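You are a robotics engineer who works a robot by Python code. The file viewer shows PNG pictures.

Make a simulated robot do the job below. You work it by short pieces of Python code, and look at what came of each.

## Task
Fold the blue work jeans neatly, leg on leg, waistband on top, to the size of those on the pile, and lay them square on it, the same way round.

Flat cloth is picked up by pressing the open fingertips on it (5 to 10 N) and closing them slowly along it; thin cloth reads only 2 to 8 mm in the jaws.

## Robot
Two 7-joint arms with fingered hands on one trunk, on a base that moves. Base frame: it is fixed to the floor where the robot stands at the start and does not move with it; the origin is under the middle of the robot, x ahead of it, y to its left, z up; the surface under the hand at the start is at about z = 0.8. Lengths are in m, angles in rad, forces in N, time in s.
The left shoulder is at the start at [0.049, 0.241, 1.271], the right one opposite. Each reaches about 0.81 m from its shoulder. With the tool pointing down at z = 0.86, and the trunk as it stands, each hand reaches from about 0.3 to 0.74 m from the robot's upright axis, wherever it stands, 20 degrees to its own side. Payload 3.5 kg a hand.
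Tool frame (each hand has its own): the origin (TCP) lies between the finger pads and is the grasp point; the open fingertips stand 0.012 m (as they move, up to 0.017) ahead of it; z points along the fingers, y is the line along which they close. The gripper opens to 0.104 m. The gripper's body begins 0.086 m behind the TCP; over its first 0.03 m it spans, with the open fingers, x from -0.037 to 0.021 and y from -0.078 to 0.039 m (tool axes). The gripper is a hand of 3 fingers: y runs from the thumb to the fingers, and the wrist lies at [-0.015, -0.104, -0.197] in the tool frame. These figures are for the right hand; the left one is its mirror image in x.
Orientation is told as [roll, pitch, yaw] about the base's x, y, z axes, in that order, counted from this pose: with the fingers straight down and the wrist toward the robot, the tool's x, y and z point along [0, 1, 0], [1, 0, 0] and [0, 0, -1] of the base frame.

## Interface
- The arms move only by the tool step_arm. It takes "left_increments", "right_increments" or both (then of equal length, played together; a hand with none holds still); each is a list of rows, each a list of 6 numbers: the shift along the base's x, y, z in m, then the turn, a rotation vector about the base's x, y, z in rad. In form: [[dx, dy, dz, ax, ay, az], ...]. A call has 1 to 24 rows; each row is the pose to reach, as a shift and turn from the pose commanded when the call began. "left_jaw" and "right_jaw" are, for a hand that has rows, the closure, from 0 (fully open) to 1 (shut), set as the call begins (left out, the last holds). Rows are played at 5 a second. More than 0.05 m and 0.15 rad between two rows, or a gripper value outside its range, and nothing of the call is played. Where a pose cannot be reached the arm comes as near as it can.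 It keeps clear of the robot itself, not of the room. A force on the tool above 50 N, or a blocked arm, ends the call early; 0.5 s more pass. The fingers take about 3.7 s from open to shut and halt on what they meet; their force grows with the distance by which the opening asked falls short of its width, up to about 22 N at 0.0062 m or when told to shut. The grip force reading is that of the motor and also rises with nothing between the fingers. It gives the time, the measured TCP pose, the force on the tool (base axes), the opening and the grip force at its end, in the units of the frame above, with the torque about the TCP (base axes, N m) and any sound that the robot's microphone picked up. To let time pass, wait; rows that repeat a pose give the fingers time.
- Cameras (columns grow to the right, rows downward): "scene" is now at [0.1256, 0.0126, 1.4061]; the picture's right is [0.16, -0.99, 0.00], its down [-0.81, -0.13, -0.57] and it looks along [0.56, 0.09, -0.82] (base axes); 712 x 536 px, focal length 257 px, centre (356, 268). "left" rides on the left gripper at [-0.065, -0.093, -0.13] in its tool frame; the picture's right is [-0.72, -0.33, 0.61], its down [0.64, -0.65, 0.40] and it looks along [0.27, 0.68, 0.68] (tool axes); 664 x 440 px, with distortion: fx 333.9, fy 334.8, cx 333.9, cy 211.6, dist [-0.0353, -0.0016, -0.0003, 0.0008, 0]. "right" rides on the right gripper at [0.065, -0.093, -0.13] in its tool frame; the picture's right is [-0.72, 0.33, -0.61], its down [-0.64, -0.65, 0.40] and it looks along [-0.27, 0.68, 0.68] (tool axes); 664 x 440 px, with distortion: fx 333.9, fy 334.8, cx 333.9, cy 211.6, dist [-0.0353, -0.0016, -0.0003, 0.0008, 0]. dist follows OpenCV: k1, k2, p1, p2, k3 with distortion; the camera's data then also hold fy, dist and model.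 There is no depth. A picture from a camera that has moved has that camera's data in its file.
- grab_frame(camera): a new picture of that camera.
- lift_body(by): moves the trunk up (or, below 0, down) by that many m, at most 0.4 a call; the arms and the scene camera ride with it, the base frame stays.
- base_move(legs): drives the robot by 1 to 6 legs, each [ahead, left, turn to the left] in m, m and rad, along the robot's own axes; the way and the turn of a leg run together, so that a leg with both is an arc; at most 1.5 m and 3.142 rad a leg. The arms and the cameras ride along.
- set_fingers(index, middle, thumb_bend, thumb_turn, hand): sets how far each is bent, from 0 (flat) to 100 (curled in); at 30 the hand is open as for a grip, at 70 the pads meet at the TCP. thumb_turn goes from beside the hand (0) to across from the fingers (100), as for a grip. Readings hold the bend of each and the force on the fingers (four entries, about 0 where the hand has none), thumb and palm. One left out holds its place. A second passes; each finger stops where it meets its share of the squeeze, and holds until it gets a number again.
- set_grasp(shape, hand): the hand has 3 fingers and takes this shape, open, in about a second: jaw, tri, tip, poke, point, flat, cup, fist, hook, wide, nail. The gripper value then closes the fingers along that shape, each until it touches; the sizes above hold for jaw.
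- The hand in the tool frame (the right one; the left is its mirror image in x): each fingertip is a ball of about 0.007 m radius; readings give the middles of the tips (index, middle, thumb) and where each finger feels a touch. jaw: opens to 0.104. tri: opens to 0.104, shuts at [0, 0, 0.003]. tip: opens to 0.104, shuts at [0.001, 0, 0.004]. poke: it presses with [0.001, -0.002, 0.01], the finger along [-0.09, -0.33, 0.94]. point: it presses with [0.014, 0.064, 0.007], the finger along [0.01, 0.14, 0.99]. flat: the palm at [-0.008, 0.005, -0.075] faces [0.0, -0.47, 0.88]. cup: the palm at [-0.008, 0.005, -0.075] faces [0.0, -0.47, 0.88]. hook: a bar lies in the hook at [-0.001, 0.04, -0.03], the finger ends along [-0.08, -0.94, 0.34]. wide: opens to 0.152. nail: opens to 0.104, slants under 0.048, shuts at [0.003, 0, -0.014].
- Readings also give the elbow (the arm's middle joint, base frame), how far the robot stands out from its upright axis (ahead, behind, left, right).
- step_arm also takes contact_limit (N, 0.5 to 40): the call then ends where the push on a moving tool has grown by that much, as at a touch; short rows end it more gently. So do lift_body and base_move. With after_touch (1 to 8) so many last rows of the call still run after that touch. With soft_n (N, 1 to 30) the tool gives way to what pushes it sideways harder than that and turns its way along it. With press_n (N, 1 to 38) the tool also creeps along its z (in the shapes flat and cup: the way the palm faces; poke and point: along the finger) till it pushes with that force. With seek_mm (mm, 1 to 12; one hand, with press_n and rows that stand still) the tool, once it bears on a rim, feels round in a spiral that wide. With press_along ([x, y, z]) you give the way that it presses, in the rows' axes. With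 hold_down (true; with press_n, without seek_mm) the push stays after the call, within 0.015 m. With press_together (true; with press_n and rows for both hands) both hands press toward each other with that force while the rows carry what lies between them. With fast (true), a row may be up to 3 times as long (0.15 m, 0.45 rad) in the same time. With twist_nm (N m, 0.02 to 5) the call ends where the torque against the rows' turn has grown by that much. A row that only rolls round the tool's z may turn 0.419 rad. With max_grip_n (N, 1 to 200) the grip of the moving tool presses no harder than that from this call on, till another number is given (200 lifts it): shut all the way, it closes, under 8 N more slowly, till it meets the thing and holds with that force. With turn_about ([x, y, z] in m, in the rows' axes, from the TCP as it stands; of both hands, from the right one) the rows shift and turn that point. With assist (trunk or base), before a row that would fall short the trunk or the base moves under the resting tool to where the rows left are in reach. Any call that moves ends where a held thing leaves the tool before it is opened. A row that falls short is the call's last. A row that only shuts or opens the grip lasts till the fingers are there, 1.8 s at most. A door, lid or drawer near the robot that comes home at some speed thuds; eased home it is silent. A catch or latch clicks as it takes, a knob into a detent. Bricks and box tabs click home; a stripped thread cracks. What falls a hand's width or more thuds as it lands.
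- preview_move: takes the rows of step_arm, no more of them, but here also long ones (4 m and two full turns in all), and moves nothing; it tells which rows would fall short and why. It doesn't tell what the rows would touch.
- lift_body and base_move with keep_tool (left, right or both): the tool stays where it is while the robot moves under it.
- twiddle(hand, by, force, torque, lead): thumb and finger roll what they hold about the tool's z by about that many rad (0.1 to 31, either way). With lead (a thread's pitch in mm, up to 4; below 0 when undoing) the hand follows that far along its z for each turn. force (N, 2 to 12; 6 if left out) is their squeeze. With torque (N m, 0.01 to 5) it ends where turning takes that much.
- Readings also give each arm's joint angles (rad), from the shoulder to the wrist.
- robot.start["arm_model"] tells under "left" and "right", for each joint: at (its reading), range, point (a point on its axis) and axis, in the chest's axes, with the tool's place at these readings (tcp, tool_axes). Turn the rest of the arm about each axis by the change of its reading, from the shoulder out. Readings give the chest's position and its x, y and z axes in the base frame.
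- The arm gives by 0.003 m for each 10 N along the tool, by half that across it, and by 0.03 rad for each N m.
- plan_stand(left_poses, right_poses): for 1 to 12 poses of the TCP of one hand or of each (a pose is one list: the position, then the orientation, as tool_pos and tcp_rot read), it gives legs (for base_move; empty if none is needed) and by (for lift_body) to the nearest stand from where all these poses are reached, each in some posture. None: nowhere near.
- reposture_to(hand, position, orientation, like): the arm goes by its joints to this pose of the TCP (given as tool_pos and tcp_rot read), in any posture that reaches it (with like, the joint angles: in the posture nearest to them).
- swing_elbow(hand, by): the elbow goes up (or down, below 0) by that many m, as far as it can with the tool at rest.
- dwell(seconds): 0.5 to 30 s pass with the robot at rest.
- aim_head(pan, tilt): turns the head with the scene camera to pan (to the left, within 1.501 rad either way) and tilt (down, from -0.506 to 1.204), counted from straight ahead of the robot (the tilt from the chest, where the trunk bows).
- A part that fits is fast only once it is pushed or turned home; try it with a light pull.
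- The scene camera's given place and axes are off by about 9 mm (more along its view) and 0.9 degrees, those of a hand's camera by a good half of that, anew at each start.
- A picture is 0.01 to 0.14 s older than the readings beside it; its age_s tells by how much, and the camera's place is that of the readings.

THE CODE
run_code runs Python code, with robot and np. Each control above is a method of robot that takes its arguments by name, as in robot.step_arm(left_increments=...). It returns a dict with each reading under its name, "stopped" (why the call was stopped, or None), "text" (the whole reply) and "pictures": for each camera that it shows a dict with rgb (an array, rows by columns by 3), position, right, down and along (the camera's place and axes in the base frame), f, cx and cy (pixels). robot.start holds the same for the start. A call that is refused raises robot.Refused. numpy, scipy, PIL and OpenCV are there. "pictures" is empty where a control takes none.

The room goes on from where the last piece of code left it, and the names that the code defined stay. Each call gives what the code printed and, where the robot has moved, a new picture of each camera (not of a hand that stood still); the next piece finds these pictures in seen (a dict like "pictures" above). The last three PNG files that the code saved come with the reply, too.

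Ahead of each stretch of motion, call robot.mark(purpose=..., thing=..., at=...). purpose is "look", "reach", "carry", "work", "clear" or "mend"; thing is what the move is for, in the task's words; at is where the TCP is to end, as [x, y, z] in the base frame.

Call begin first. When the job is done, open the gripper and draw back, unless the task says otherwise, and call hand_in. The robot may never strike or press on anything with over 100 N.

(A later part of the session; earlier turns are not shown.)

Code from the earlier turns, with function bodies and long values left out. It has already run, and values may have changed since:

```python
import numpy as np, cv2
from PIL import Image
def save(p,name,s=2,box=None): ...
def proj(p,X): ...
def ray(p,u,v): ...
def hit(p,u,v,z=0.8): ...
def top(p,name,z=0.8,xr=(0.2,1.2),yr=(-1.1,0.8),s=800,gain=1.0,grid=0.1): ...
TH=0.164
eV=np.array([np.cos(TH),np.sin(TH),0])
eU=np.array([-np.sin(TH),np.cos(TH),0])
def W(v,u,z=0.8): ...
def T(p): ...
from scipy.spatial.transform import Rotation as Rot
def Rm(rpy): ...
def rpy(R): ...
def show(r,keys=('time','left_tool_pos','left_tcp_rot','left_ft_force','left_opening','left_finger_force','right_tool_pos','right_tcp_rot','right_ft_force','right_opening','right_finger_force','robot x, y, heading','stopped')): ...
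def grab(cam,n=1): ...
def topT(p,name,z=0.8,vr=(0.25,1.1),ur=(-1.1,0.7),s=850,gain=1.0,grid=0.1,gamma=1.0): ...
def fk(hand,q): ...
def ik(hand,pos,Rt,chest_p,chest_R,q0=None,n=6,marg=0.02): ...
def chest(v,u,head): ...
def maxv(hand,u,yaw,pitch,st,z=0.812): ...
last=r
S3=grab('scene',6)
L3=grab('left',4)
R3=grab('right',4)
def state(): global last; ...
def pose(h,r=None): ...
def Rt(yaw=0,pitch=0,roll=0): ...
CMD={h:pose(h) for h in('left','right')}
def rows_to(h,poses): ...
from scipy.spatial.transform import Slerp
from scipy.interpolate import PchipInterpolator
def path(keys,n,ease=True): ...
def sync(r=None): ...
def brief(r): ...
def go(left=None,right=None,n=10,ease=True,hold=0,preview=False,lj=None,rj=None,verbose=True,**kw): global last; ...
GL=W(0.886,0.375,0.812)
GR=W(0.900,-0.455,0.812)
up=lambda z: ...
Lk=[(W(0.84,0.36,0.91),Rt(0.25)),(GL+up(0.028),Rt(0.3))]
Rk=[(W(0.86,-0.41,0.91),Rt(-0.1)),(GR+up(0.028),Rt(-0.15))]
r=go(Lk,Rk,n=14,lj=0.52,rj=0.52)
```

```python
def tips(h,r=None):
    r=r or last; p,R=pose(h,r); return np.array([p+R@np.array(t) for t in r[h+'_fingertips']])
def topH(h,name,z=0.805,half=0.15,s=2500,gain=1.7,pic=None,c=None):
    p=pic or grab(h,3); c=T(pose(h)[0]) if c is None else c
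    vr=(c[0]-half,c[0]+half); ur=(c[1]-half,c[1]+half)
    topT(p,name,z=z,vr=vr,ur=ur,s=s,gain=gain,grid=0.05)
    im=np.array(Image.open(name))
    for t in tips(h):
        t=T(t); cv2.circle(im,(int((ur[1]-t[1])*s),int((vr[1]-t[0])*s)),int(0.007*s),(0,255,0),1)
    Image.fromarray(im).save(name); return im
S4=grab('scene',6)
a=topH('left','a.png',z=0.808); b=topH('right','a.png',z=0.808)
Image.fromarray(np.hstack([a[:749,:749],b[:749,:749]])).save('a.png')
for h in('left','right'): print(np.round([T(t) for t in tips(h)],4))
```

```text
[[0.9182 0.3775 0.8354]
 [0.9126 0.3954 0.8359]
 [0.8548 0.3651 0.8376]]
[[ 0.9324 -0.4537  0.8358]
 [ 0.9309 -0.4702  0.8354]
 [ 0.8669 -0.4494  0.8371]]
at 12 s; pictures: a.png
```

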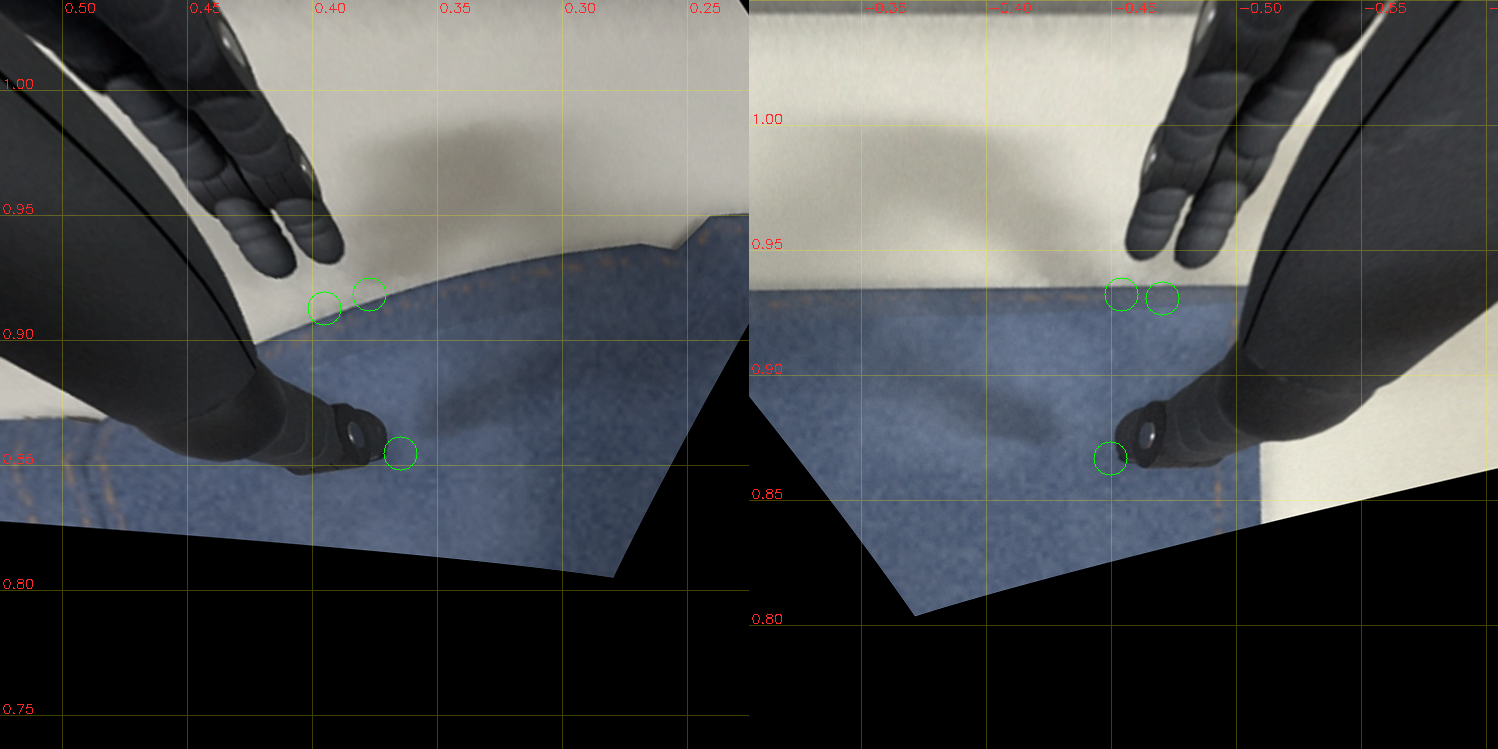

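```python
GL=W(0.882,0.374,0.812); GR=W(0.900,-0.455,0.812)
r=go([(GL+up(0.008),Rt(0.3))],[(GR+up(0.008),Rt(-0.15))],n=4,contact_limit=4)
r=go([],[],n=6,press_n=6)
print(r['text'])
```

```text
t 12.9 stopped None
  left vuz [0.8823 0.3738 0.8197] rot [0.    0.    0.298] F [-0.2, -0.6, -0.1] open 0.0493 grip 0.0 [0.0, 0.0, 0.0, 0.0, 0.0, 0.1] elb [0.499 0.345 1.015]
  right vuz [ 0.9004 -0.455   0.8199] rot [ 0.002  0.002 -0.154] F [-0.1, -0.5, 0.0] open 0.0487 grip 0.1 [0.0, 0.0, 0.0, 0.0, 0.1, 0.0] elb [ 0.525 -0.383  1.025]
t 14.6 stopped None
  left vuz [0.8827 0.3741 0.8128] rot [-0.002  0.002  0.299] F [0.4, -0.5, 6.4] open 0.0498 grip 0.1 [0.0, 0.1, 0.1, 0.1, 0.0, 0.0] elb [0.501 0.342 1.015]
  right vuz [ 0.9009 -0.4552  0.8133] rot [ 0.002  0.    -0.154] F [1.0, -0.4, 5.4] open 0.05 grip 0.1 [0.1, 0.1, 0.0, 0.0, 0.0, 0.0] elb [ 0.527 -0.381  1.027]
time: 14.6
left_tool_pos: [0.8098, 0.5132, 0.8128]
left_tcp_rot: [-0.002, 0.002, 0.463]
left_ft_force: [0.4, -0.5, 6.4]
left_mean force: [-0.03, -0.56, 3.1]
left_torque: [-0.06, 0.25, 0.05]
left_opening: 0.0498
left_finger_force: 0.1
left_shape: jaw
left_bend: [51.0, 51.0, 50.0, 100.0]
left_finger forces: [0.0, 0.1, 0.1, 0.1, 0.0, 0.0]
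left_fingertips: [[-0.0072, 0.0315, 0.0047], [0.0116, 0.0314, 0.0042], [-0.0004, -0.0328, 0.0025]]
left_joint angles: [1.031, 0.496, -0.482, 0.887, 0.466, -1.021, 0.358]
left_elbow: [0.438, 0.419, 1.015]
right_tool_pos: [0.9631, -0.302, 0.8133]
right_tcp_rot: [0.002, 0.0, 0.01]
right_ft_force: [1.0, -0.4, 5.4]
right_mean force: [0.42, -0.4, 2.61]
right_torque: [0.08, 0.3, 0.05]
right_opening: 0.05
right_finger_force: 0.1
right_shape: jaw
right_bend: [51.0, 51.0, 51.0, 100.0]
right_finger forces: [0.1, 0.1, 0.0, 0.0, 0.0, 0.0]
right_fingertips: [[0.0058, 0.0316, 0.004], [-0.0105, 0.0315, 0.0033], [0.0006, -0.0338, 0.0029]]
right_joint angles: [1.094, 0.384, -0.098, 0.653, 0.365, -0.967, -0.099]
right_elbow: [0.582, -0.29, 1.027]
left joints allow a turn about the tool's z of: [0.524, -0.873]
right joints allow a turn about the tool's z of: [0.873, -0.175]
trunk travel left (down, up): [-0.267, 0.487]
robot x, y, heading: [0.2051, -0.0037, 0.175]
stands out: [0.76, 0.24, 0.45, 0.48]
chest position: [0.2607, 0.0095, 1.1727]
chest axes: [[0.9729, 0.1718, -0.1547], [-0.1739, 0.9848, 0.0001], [0.1524, 0.0269, 0.988]]
head pan, tilt: [0.0, 0.902]
at 15 s; pictures: scene, right, left
```

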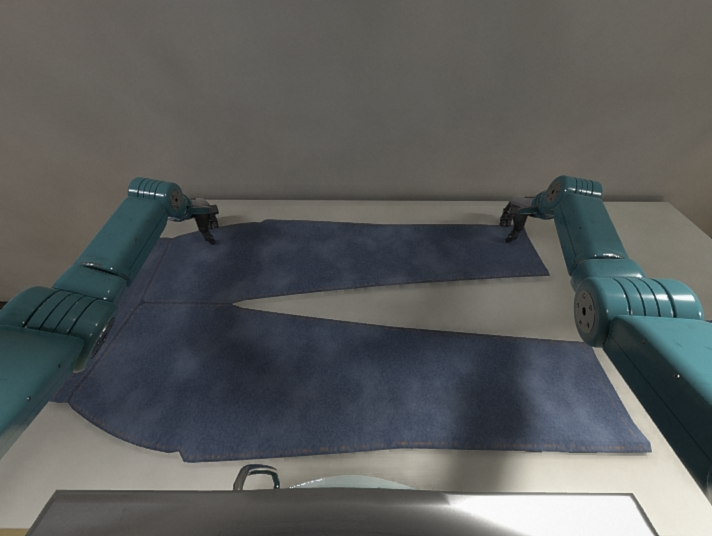

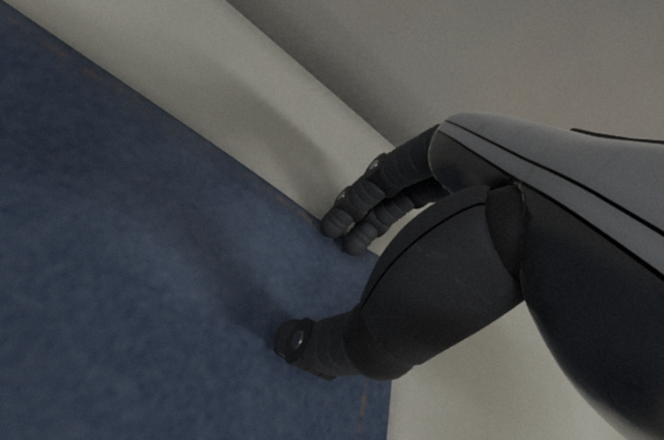

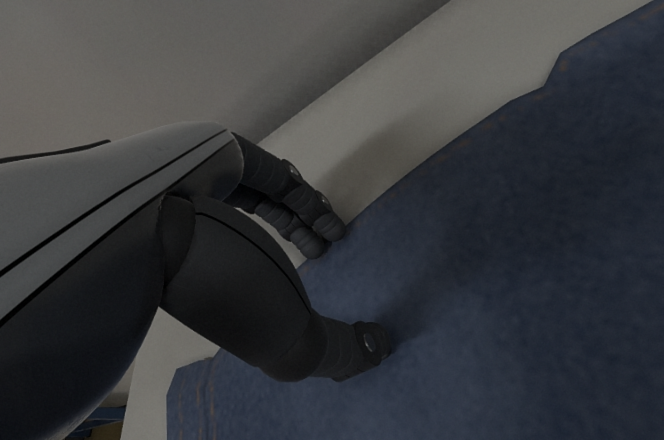

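```python
robot.mark(purpose='work',thing='far leg of the blue work jeans',at=list(W(0.875,-0.451,0.813)))
pl,_=pose('left'); pr,_=pose('right')
r=go([(pl,Rt(0.3,0.05))],[(pr,Rt(-0.15,0.05))],n=2,hold=2,press_n=7)
print(r['left_torque'],r['right_torque'])
```

```text
t 15.9 stopped None
  left vuz [0.8833 0.3742 0.8129] rot [-0.002  0.038  0.304] F [-1.0, -0.7, 7.3] open 0.0496 grip 0.0 [6.9, 0.3, 0.1, 0.1, 0.1, 0.1] elb [0.509 0.336 1.023]
  right vuz [ 0.9019 -0.4553  0.8131] rot [-0.005  0.031 -0.154] F [0.7, 1.6, 5.6] open 0.0505 grip 0.1 [0.1, 0.0, 0.0, 0.1, 0.0, 0.0] elb [ 0.537 -0.378  1.042]
[0.13, -0.23, 0.04] [-0.03, -0.06, 0.03]
at 16 s; pictures: scene
```

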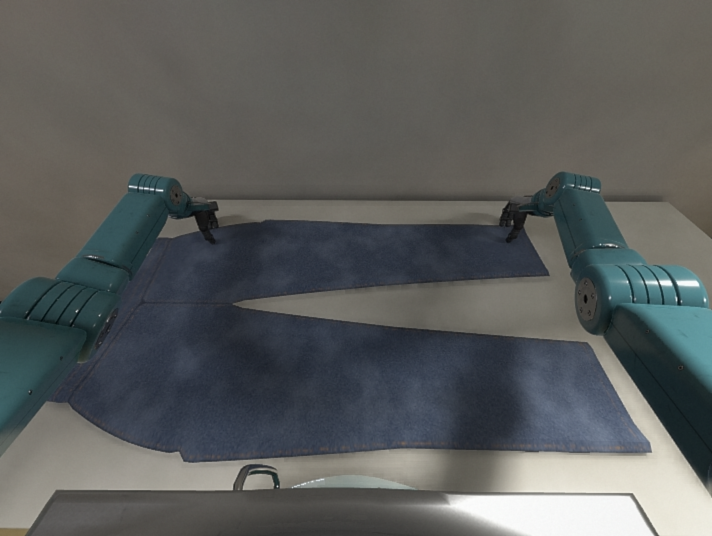

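```python
pl,_=pose('left'); pr,_=pose('right')
def cdir(yaw): return np.cos(yaw)*eV+np.sin(yaw)*eU
r=go([(pl-0.02*cdir(0.3),Rt(0.3,0.012))],[(pr-0.02*cdir(-0.15),Rt(-0.15,0.022))],n=8,hold=4,ease=False,press_n=7,lj=1.0,rj=1.0)
print(r['left_torque'],r['right_torque'],r['left_fingertips'],r['right_fingertips'])
```

```text
t 18.9 stopped None
  left vuz [0.8639 0.3678 0.8147] rot [-0.003  0.017  0.302] F [0.5, -1.1, 7.3] open 0.0 grip 22.0 [0.1, 0.0, 0.1, 0.0, 0.0, 0.0] elb [0.484 0.353 1.003]
  right vuz [ 0.881  -0.4523  0.8136] rot [ 0.002  0.037 -0.152] F [0.5, -0.3, 7.1] open 0.0 grip 21.9 [0.1, 0.0, 0.0, 0.1, 0.0, 0.0] elb [ 0.512 -0.388  1.008]
[0.03, 0.02, 0.06] [0.06, 0.19, 0.03] [[-0.0075, 0.0029, 0.0045], [0.01, 0.0032, 0.006], [-0.0002, -0.0135, 0.0039]] [[0.0074, 0.0051, 0.0053], [-0.0109, 0.0064, 0.004], [-0.0004, -0.0103, 0.0037]]
at 19 s; pictures: scene, right, left
```

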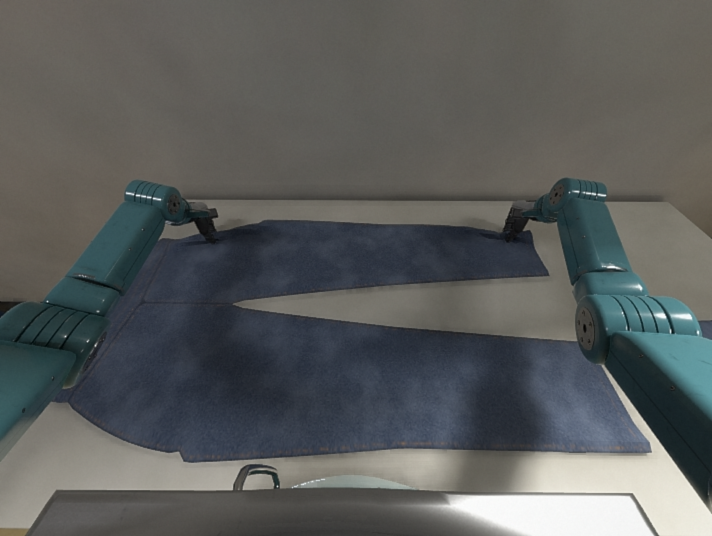

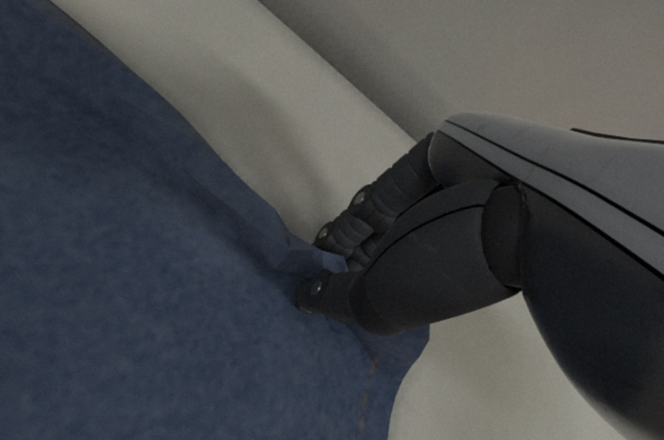

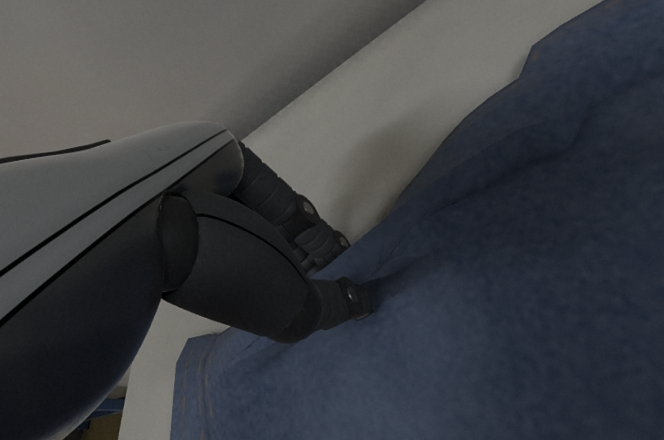

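```python
robot.mark(purpose='work',thing='far leg of the blue work jeans',at=list(W(0.76,-0.452,0.975)))
Lk=[(W(0.845,0.368,0.86),Rt(0.28,-0.03)),(W(0.81,0.37,0.918),Rt(0.24,-0.12)),(W(0.755,0.372,0.968),Rt(0.2,-0.2))]
Rk=[(W(0.865,-0.452,0.862),Rt(-0.15,-0.03)),(W(0.825,-0.452,0.925),Rt(-0.13,-0.12)),(W(0.762,-0.452,0.975),Rt(-0.1,-0.2))]
r=go(Lk,Rk,n=14)
```

```text
t 22.5 stopped None
  left vuz [0.7536 0.3707 0.961 ] rot [ 0.002 -0.195  0.196] F [-0.1, -3.5, -2.0] open 0.0 grip 21.8 [0.1, 0.1, 0.0, 0.1, 0.1, 0.0] elb [0.376 0.449 1.015]
  right vuz [ 0.7611 -0.4498  0.9687] rot [-0.003 -0.199 -0.091] F [0.2, 3.2, -1.7] open 0.0 grip 21.5 [0.0, 0.0, 0.0, 0.0, 0.0, 0.0] elb [ 0.408 -0.448  0.957]
at 23 s; pictures: scene, right, left
```

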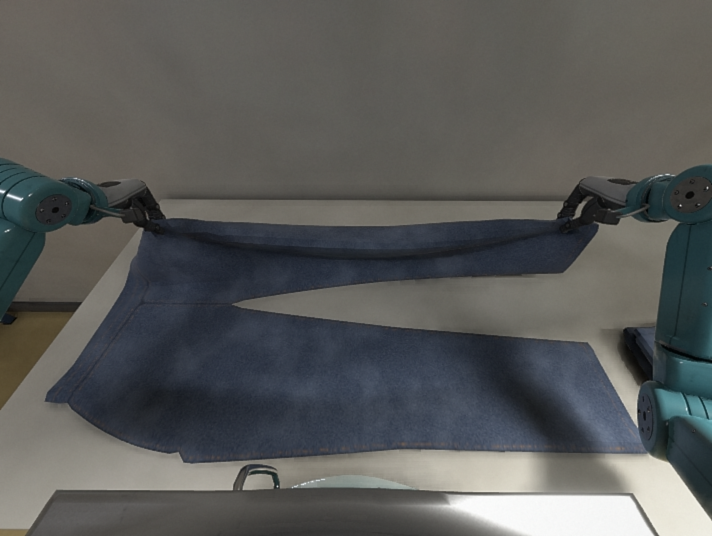

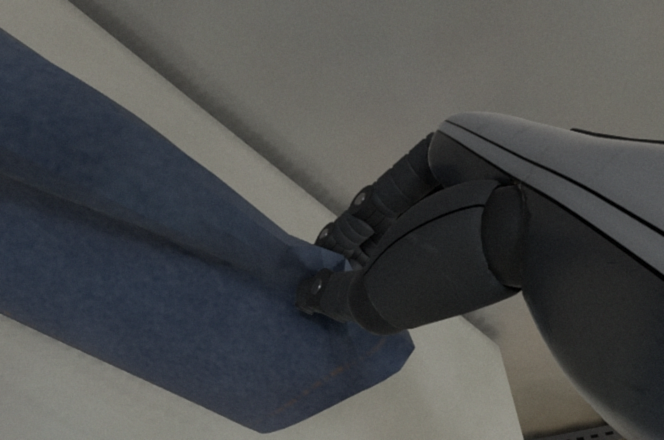

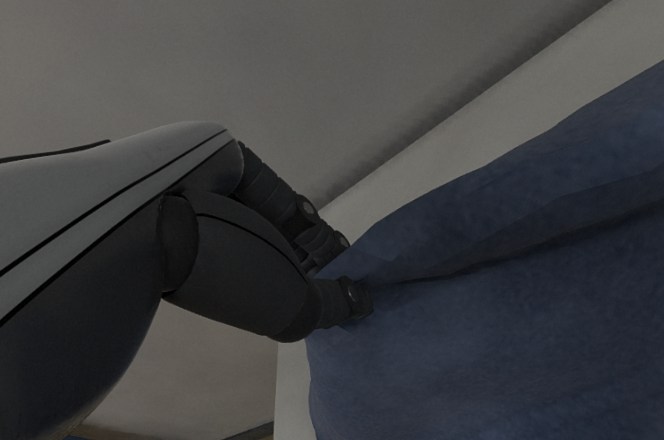

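```python
def bright(p,g=1.8):
    q=dict(p); q['rgb']=np.clip(255*(p['rgb']/255.*g)**0.9,0,255).astype('u1'); return q
S=grab('scene',6); save(bright(S,1.7),'a.png',2.6,(30,160,640,420))
Image.fromarray(np.hstack([bright(grab('left',3),2.2)['rgb'],bright(grab('right',3),2.0)['rgb']])).save('b.png')
```

```text
at 24 s; pictures: a.png, b.png
```

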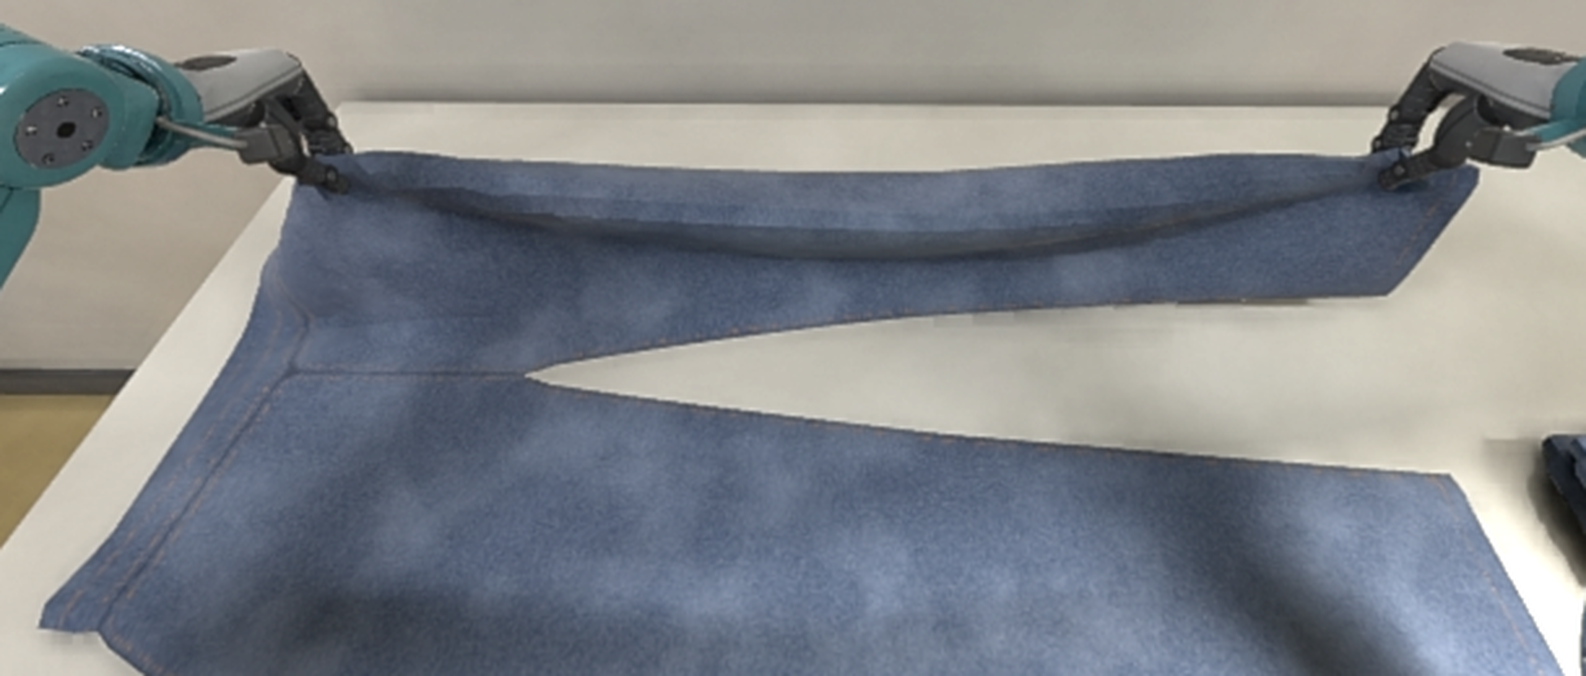

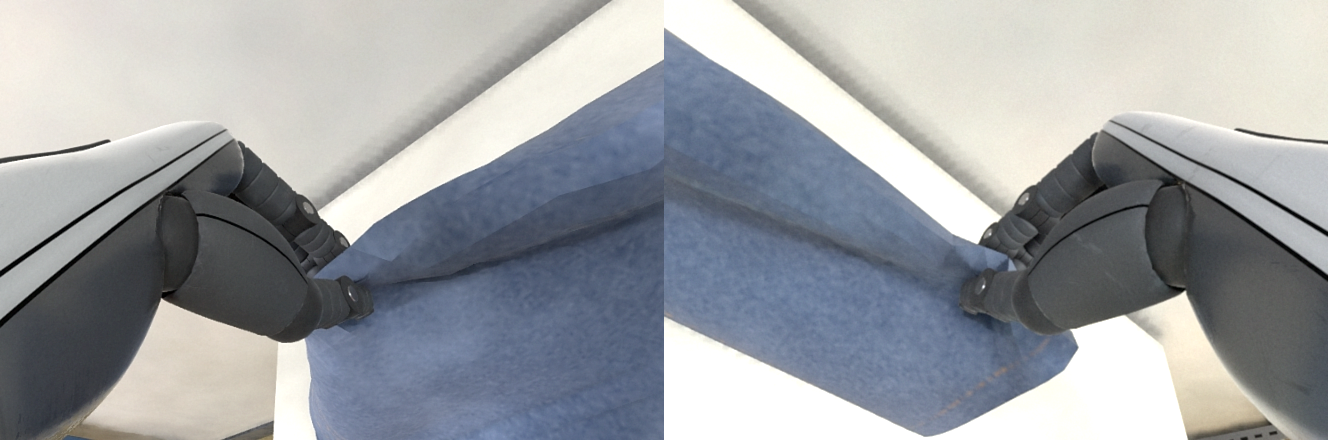

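```python
robot.mark(purpose='work',thing='far leg of the blue work jeans',at=list(W(0.58,-0.452,0.969)))
r=robot.base_move(legs=[[-0.18,0,0]]); last=r; brief(r); print(r['robot x, y, heading'])
S=grab('scene',4); save(bright(S,1.5),'a.png',2.6,(30,160,640,420))
```

```text
t 25.6 stopped None
  left vuz [0.5731 0.3688 0.9613] rot [ 0.002 -0.195  0.196] F [-0.3, -3.9, -1.7] open 0.0 grip 22.0 [0.0, 0.0, 0.0, 0.0, 0.1, 0.0] elb [0.197 0.447 1.015]
  right vuz [ 0.5803 -0.4522  0.9692] rot [-0.003 -0.197 -0.091] F [0.5, 3.2, -0.9] open 0.0 grip 21.7 [0.0, 0.1, 0.0, 0.0, 0.0, 0.1] elb [ 0.229 -0.45   0.957]
[0.0261, -0.0304, 0.175]
at 27 s; pictures: scene, right, left, a.png
```

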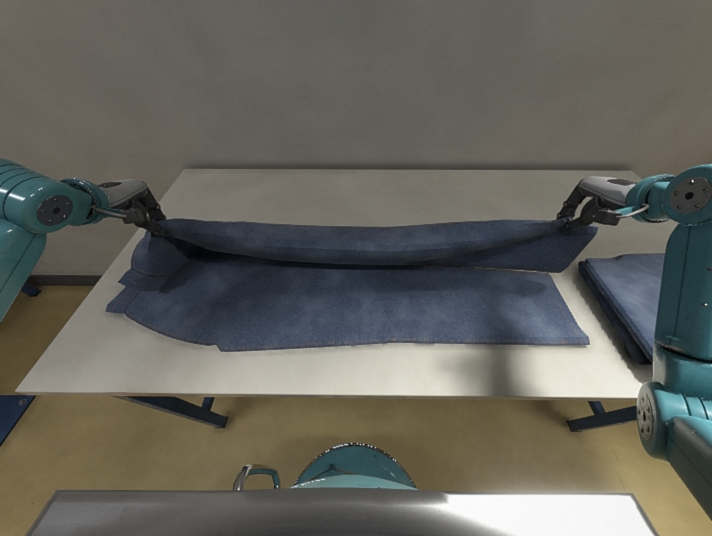

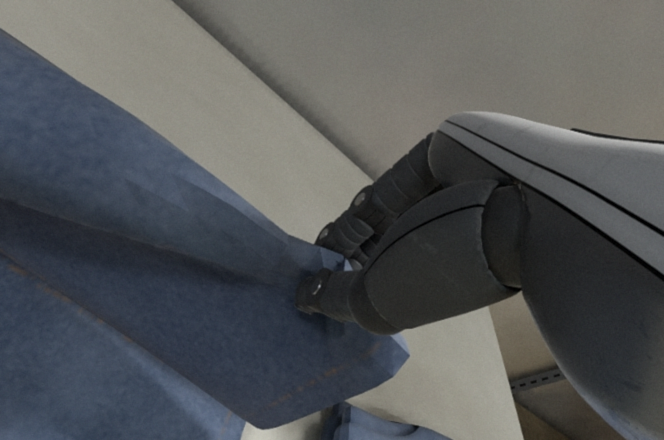

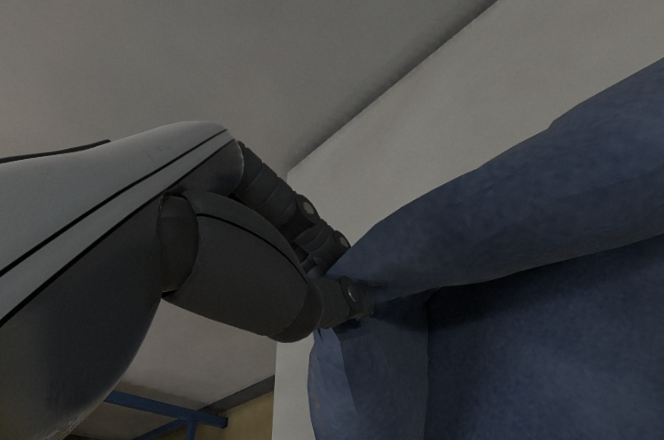

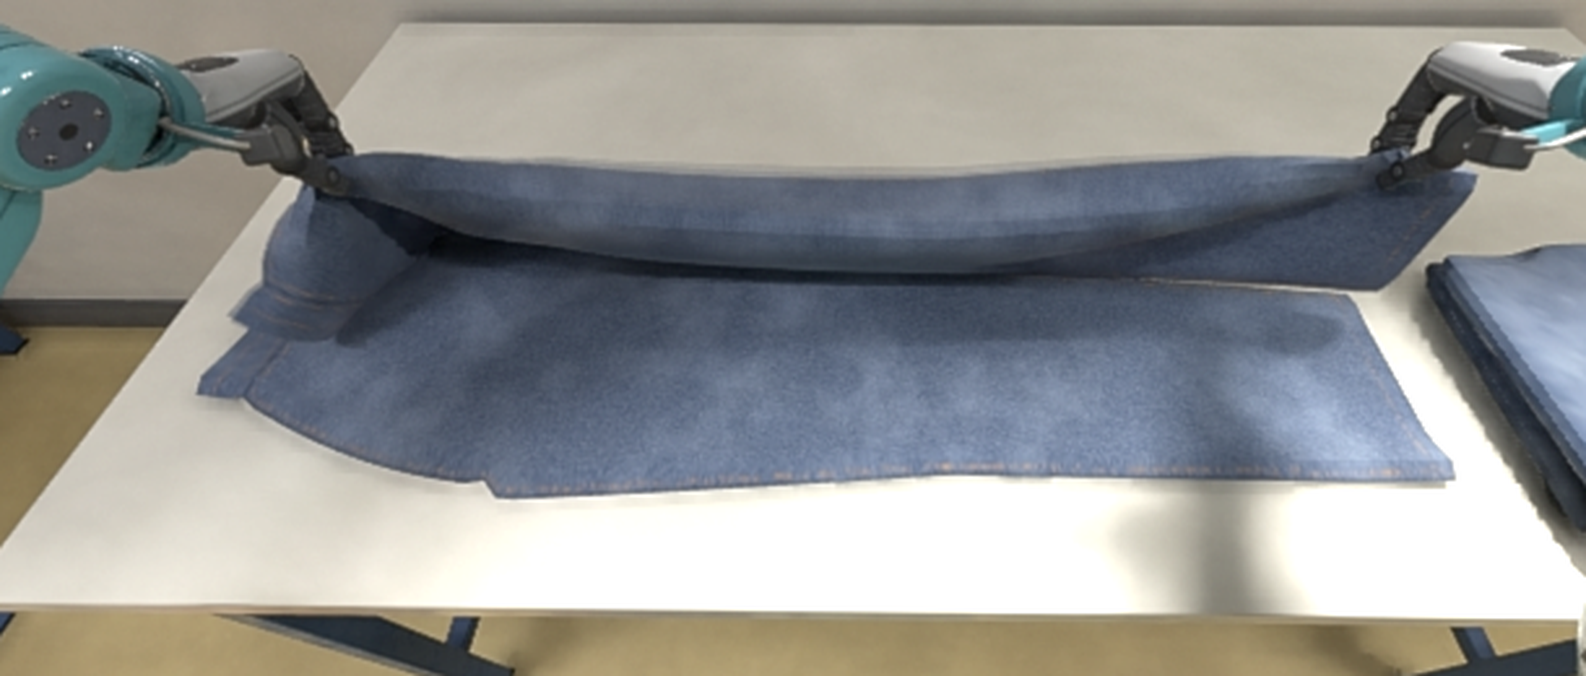

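```python
def tri(obs):
    A=np.zeros((3,3));b=np.zeros(3)
    for p,u,v in obs:
        d=ray(p,u,v); d/=np.linalg.norm(d); M=np.eye(3)-np.outer(d,d); A+=M; b+=M@p['position']
    X=np.linalg.solve(A,b); res=[np.linalg.norm(np.cross(X-p['position'],ray(p,u,v)/np.linalg.norm(ray(p,u,v)))) for p,u,v in obs]
    return np.round(T(X),4),np.round(res,4)
Rr=grab('right',2); Ll=grab('left',2)
print(tri([(S,561,271),(Rr,262,429)]), tri([(S,597,227),(Rr,409,355)]))
topT(S,'a.png',gain=1.4,z=0.805,s=1100,ur=(-0.7,0.65),vr=(0.25,0.9))
Lk=[(W(0.545,0.369,0.94),Rt(0.1,-0.35)),(W(0.50,0.369,0.89),Rt(0.0,-0.48)),(W(0.474,0.369,0.84),Rt(-0.1,-0.55))]
Rk=[(W(0.555,-0.456,0.93),Rt(-0.06,-0.35)),(W(0.495,-0.457,0.885),Rt(-0.02,-0.48)),(W(0.458,-0.457,0.84),Rt(0.0,-0.55))]
go(Lk,Rk,n=14,preview=True)
```

```text
(array([ 0.5475, -0.4995,  0.8473]), array([0.0047, 0.0047])) (array([ 0.5567, -0.493 ,  0.9769]), array([0.0054, 0.0054]))
every row is in reach
left fingertips at the last pose, as now bent (base frame): [[0.413, 0.436, 0.838], [0.413, 0.452, 0.837], [0.399, 0.44, 0.83]]
right fingertips at the last pose, as now bent (base frame): [[0.532, -0.369, 0.838], [0.535, -0.385, 0.839], [0.52, -0.376, 0.831]]
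at 28 s; pictures: scene, a.png
```

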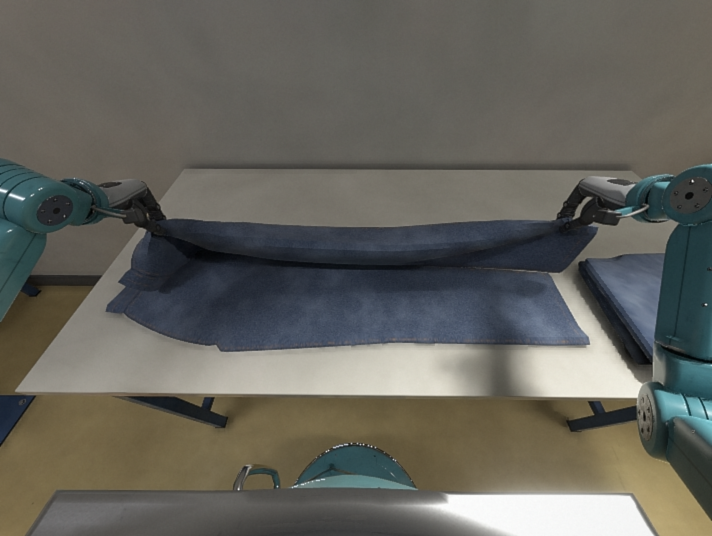

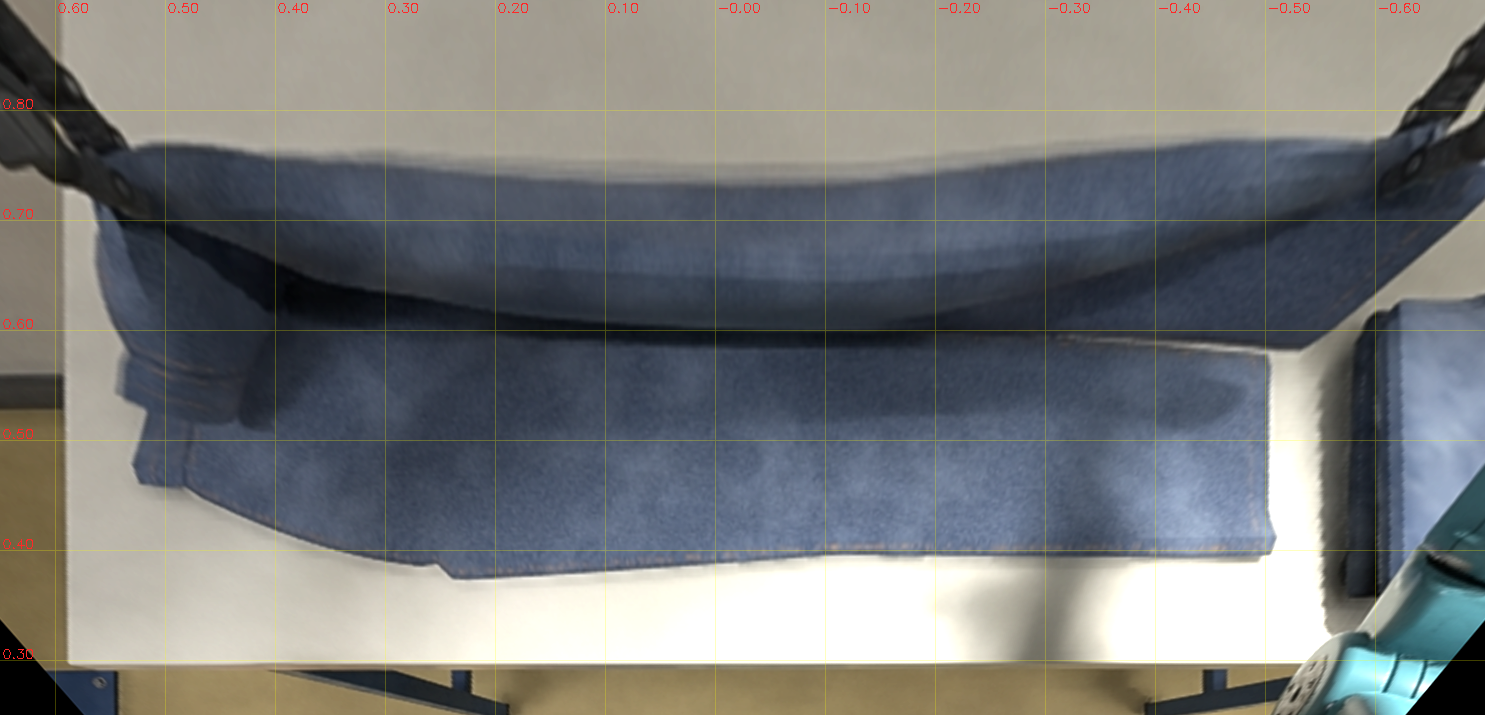

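```python
robot.mark(purpose='work',thing='far leg of the blue work jeans',at=list(W(0.535,-0.458,0.90)))
Lk=[(W(0.55,0.371,0.945),Rt(0.15,-0.42)),(W(0.52,0.373,0.915),Rt(0.1,-0.6))]
Rk=[(W(0.572,-0.456,0.935),Rt(-0.08,-0.42)),(W(0.535,-0.458,0.905),Rt(-0.06,-0.6))]
r=go(Lk,Rk,n=8)
def look(g=1.5,box=(30,160,640,420),s=2.6):
    global S,Ll,Rr
    S=grab('scene',4); save(bright(S,g),'a.png',s,box)
    Ll=grab('left',2); Rr=grab('right',2)
    Image.fromarray(np.hstack([bright(Ll,2.2)['rgb'],bright(Rr,1.7)['rgb']])).save('b.png')
look()
```

```text
t 30.1 stopped None
  left vuz [0.5195 0.3709 0.9147] rot [-0.004 -0.595  0.1  ] F [-1.3, -6.2, -2.0] open 0.0 grip 22.1 [0.0, 0.0, 0.0, 0.0, 0.1, 0.0] elb [0.054 0.428 0.969]
  right vuz [ 0.5343 -0.4554  0.9052] rot [-0.002 -0.6   -0.052] F [0.7, 6.6, -1.0] open 0.0 grip 21.6 [0.1, 0.1, 0.0, 0.0, 0.0, 0.1] elb [ 0.086 -0.406  0.897]
at 30 s; pictures: scene, right, left, a.png, b.png
```

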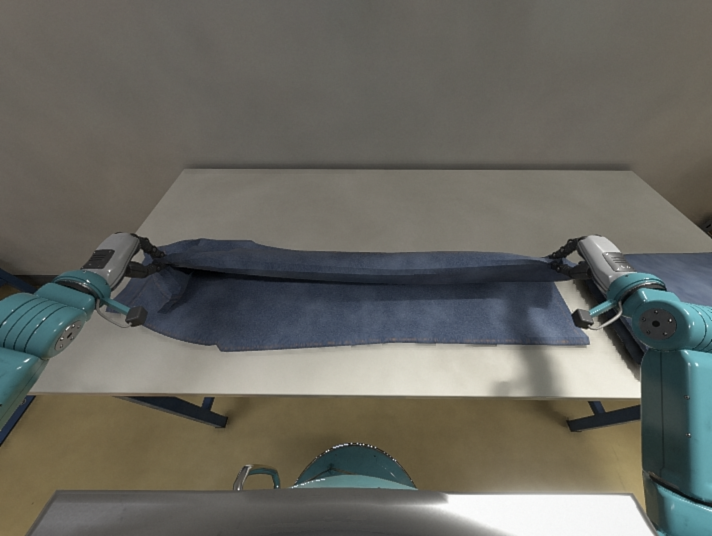

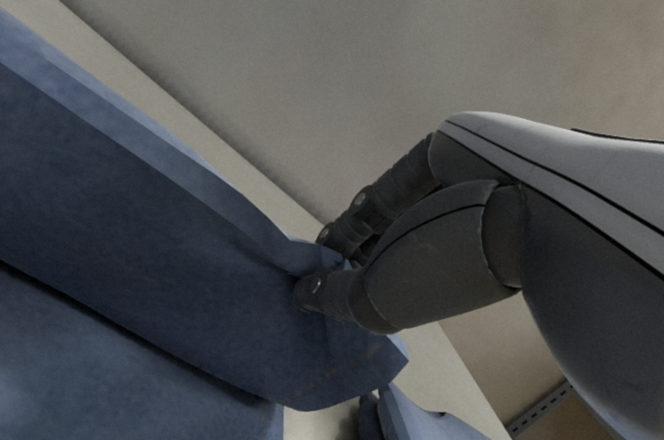

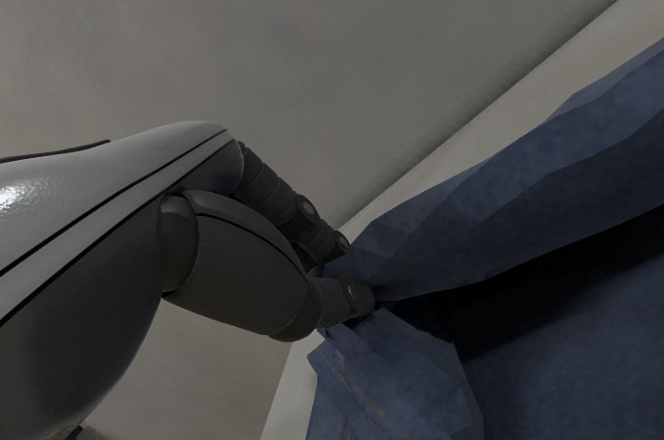

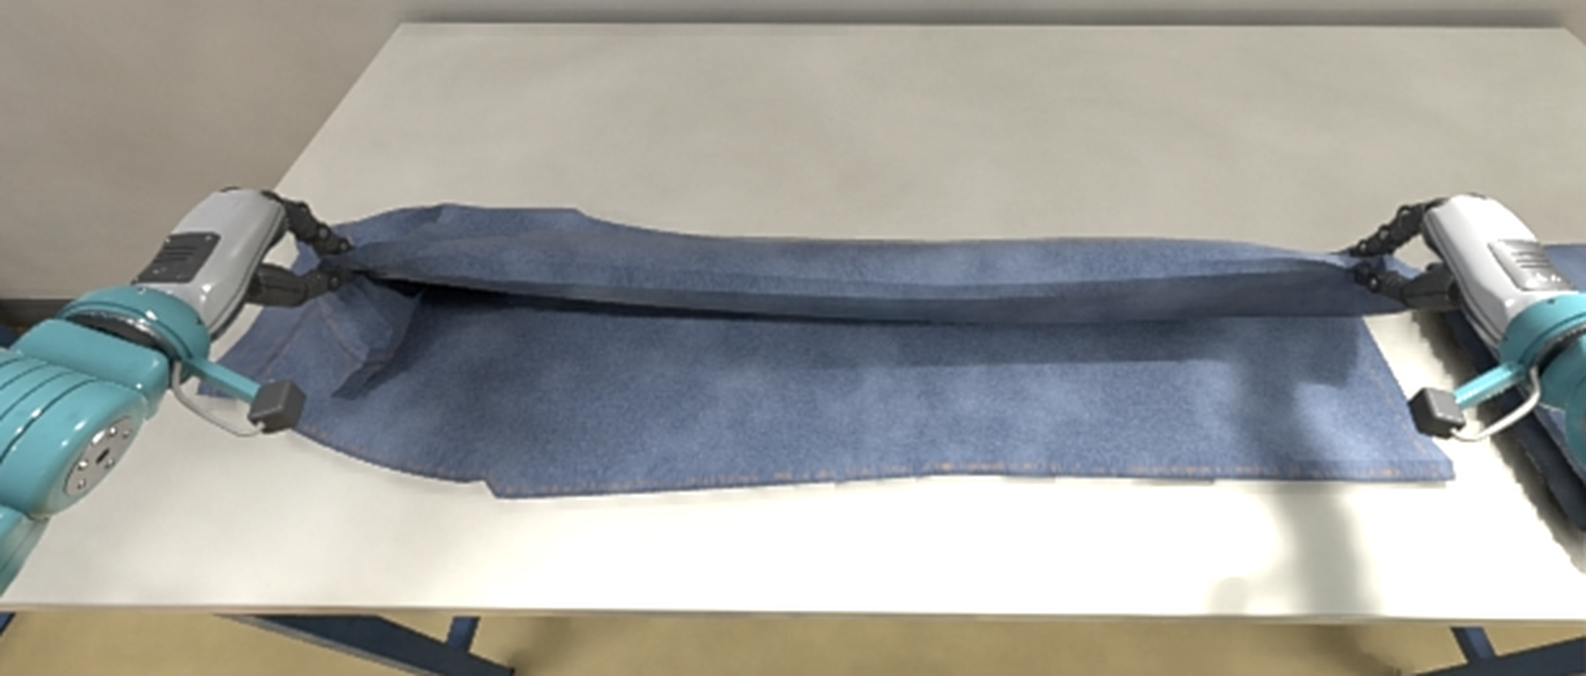

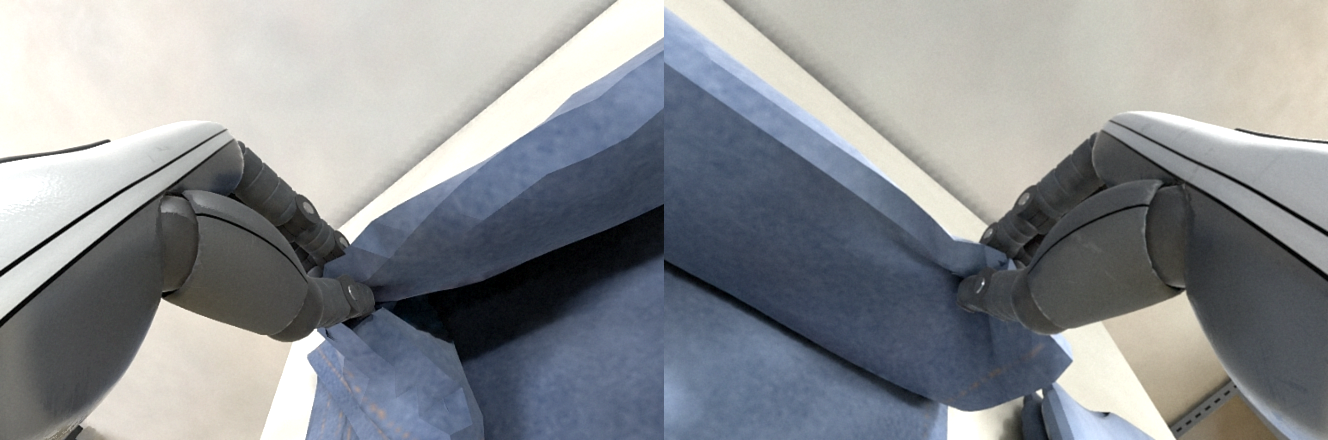

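```python
S=grab('scene',10); save(bright(S,2.0),'a.png',8,(90,225,270,350))
save(bright(grab('left',4),2.6),'b.png',3,(230,180,664,440))
topT(S,'c.png',gain=1.6,z=0.81,s=1100,ur=(-0.7,0.65),vr=(0.25,0.9));
```

```text
at 30 s; pictures: a.png, b.png, c.png
```

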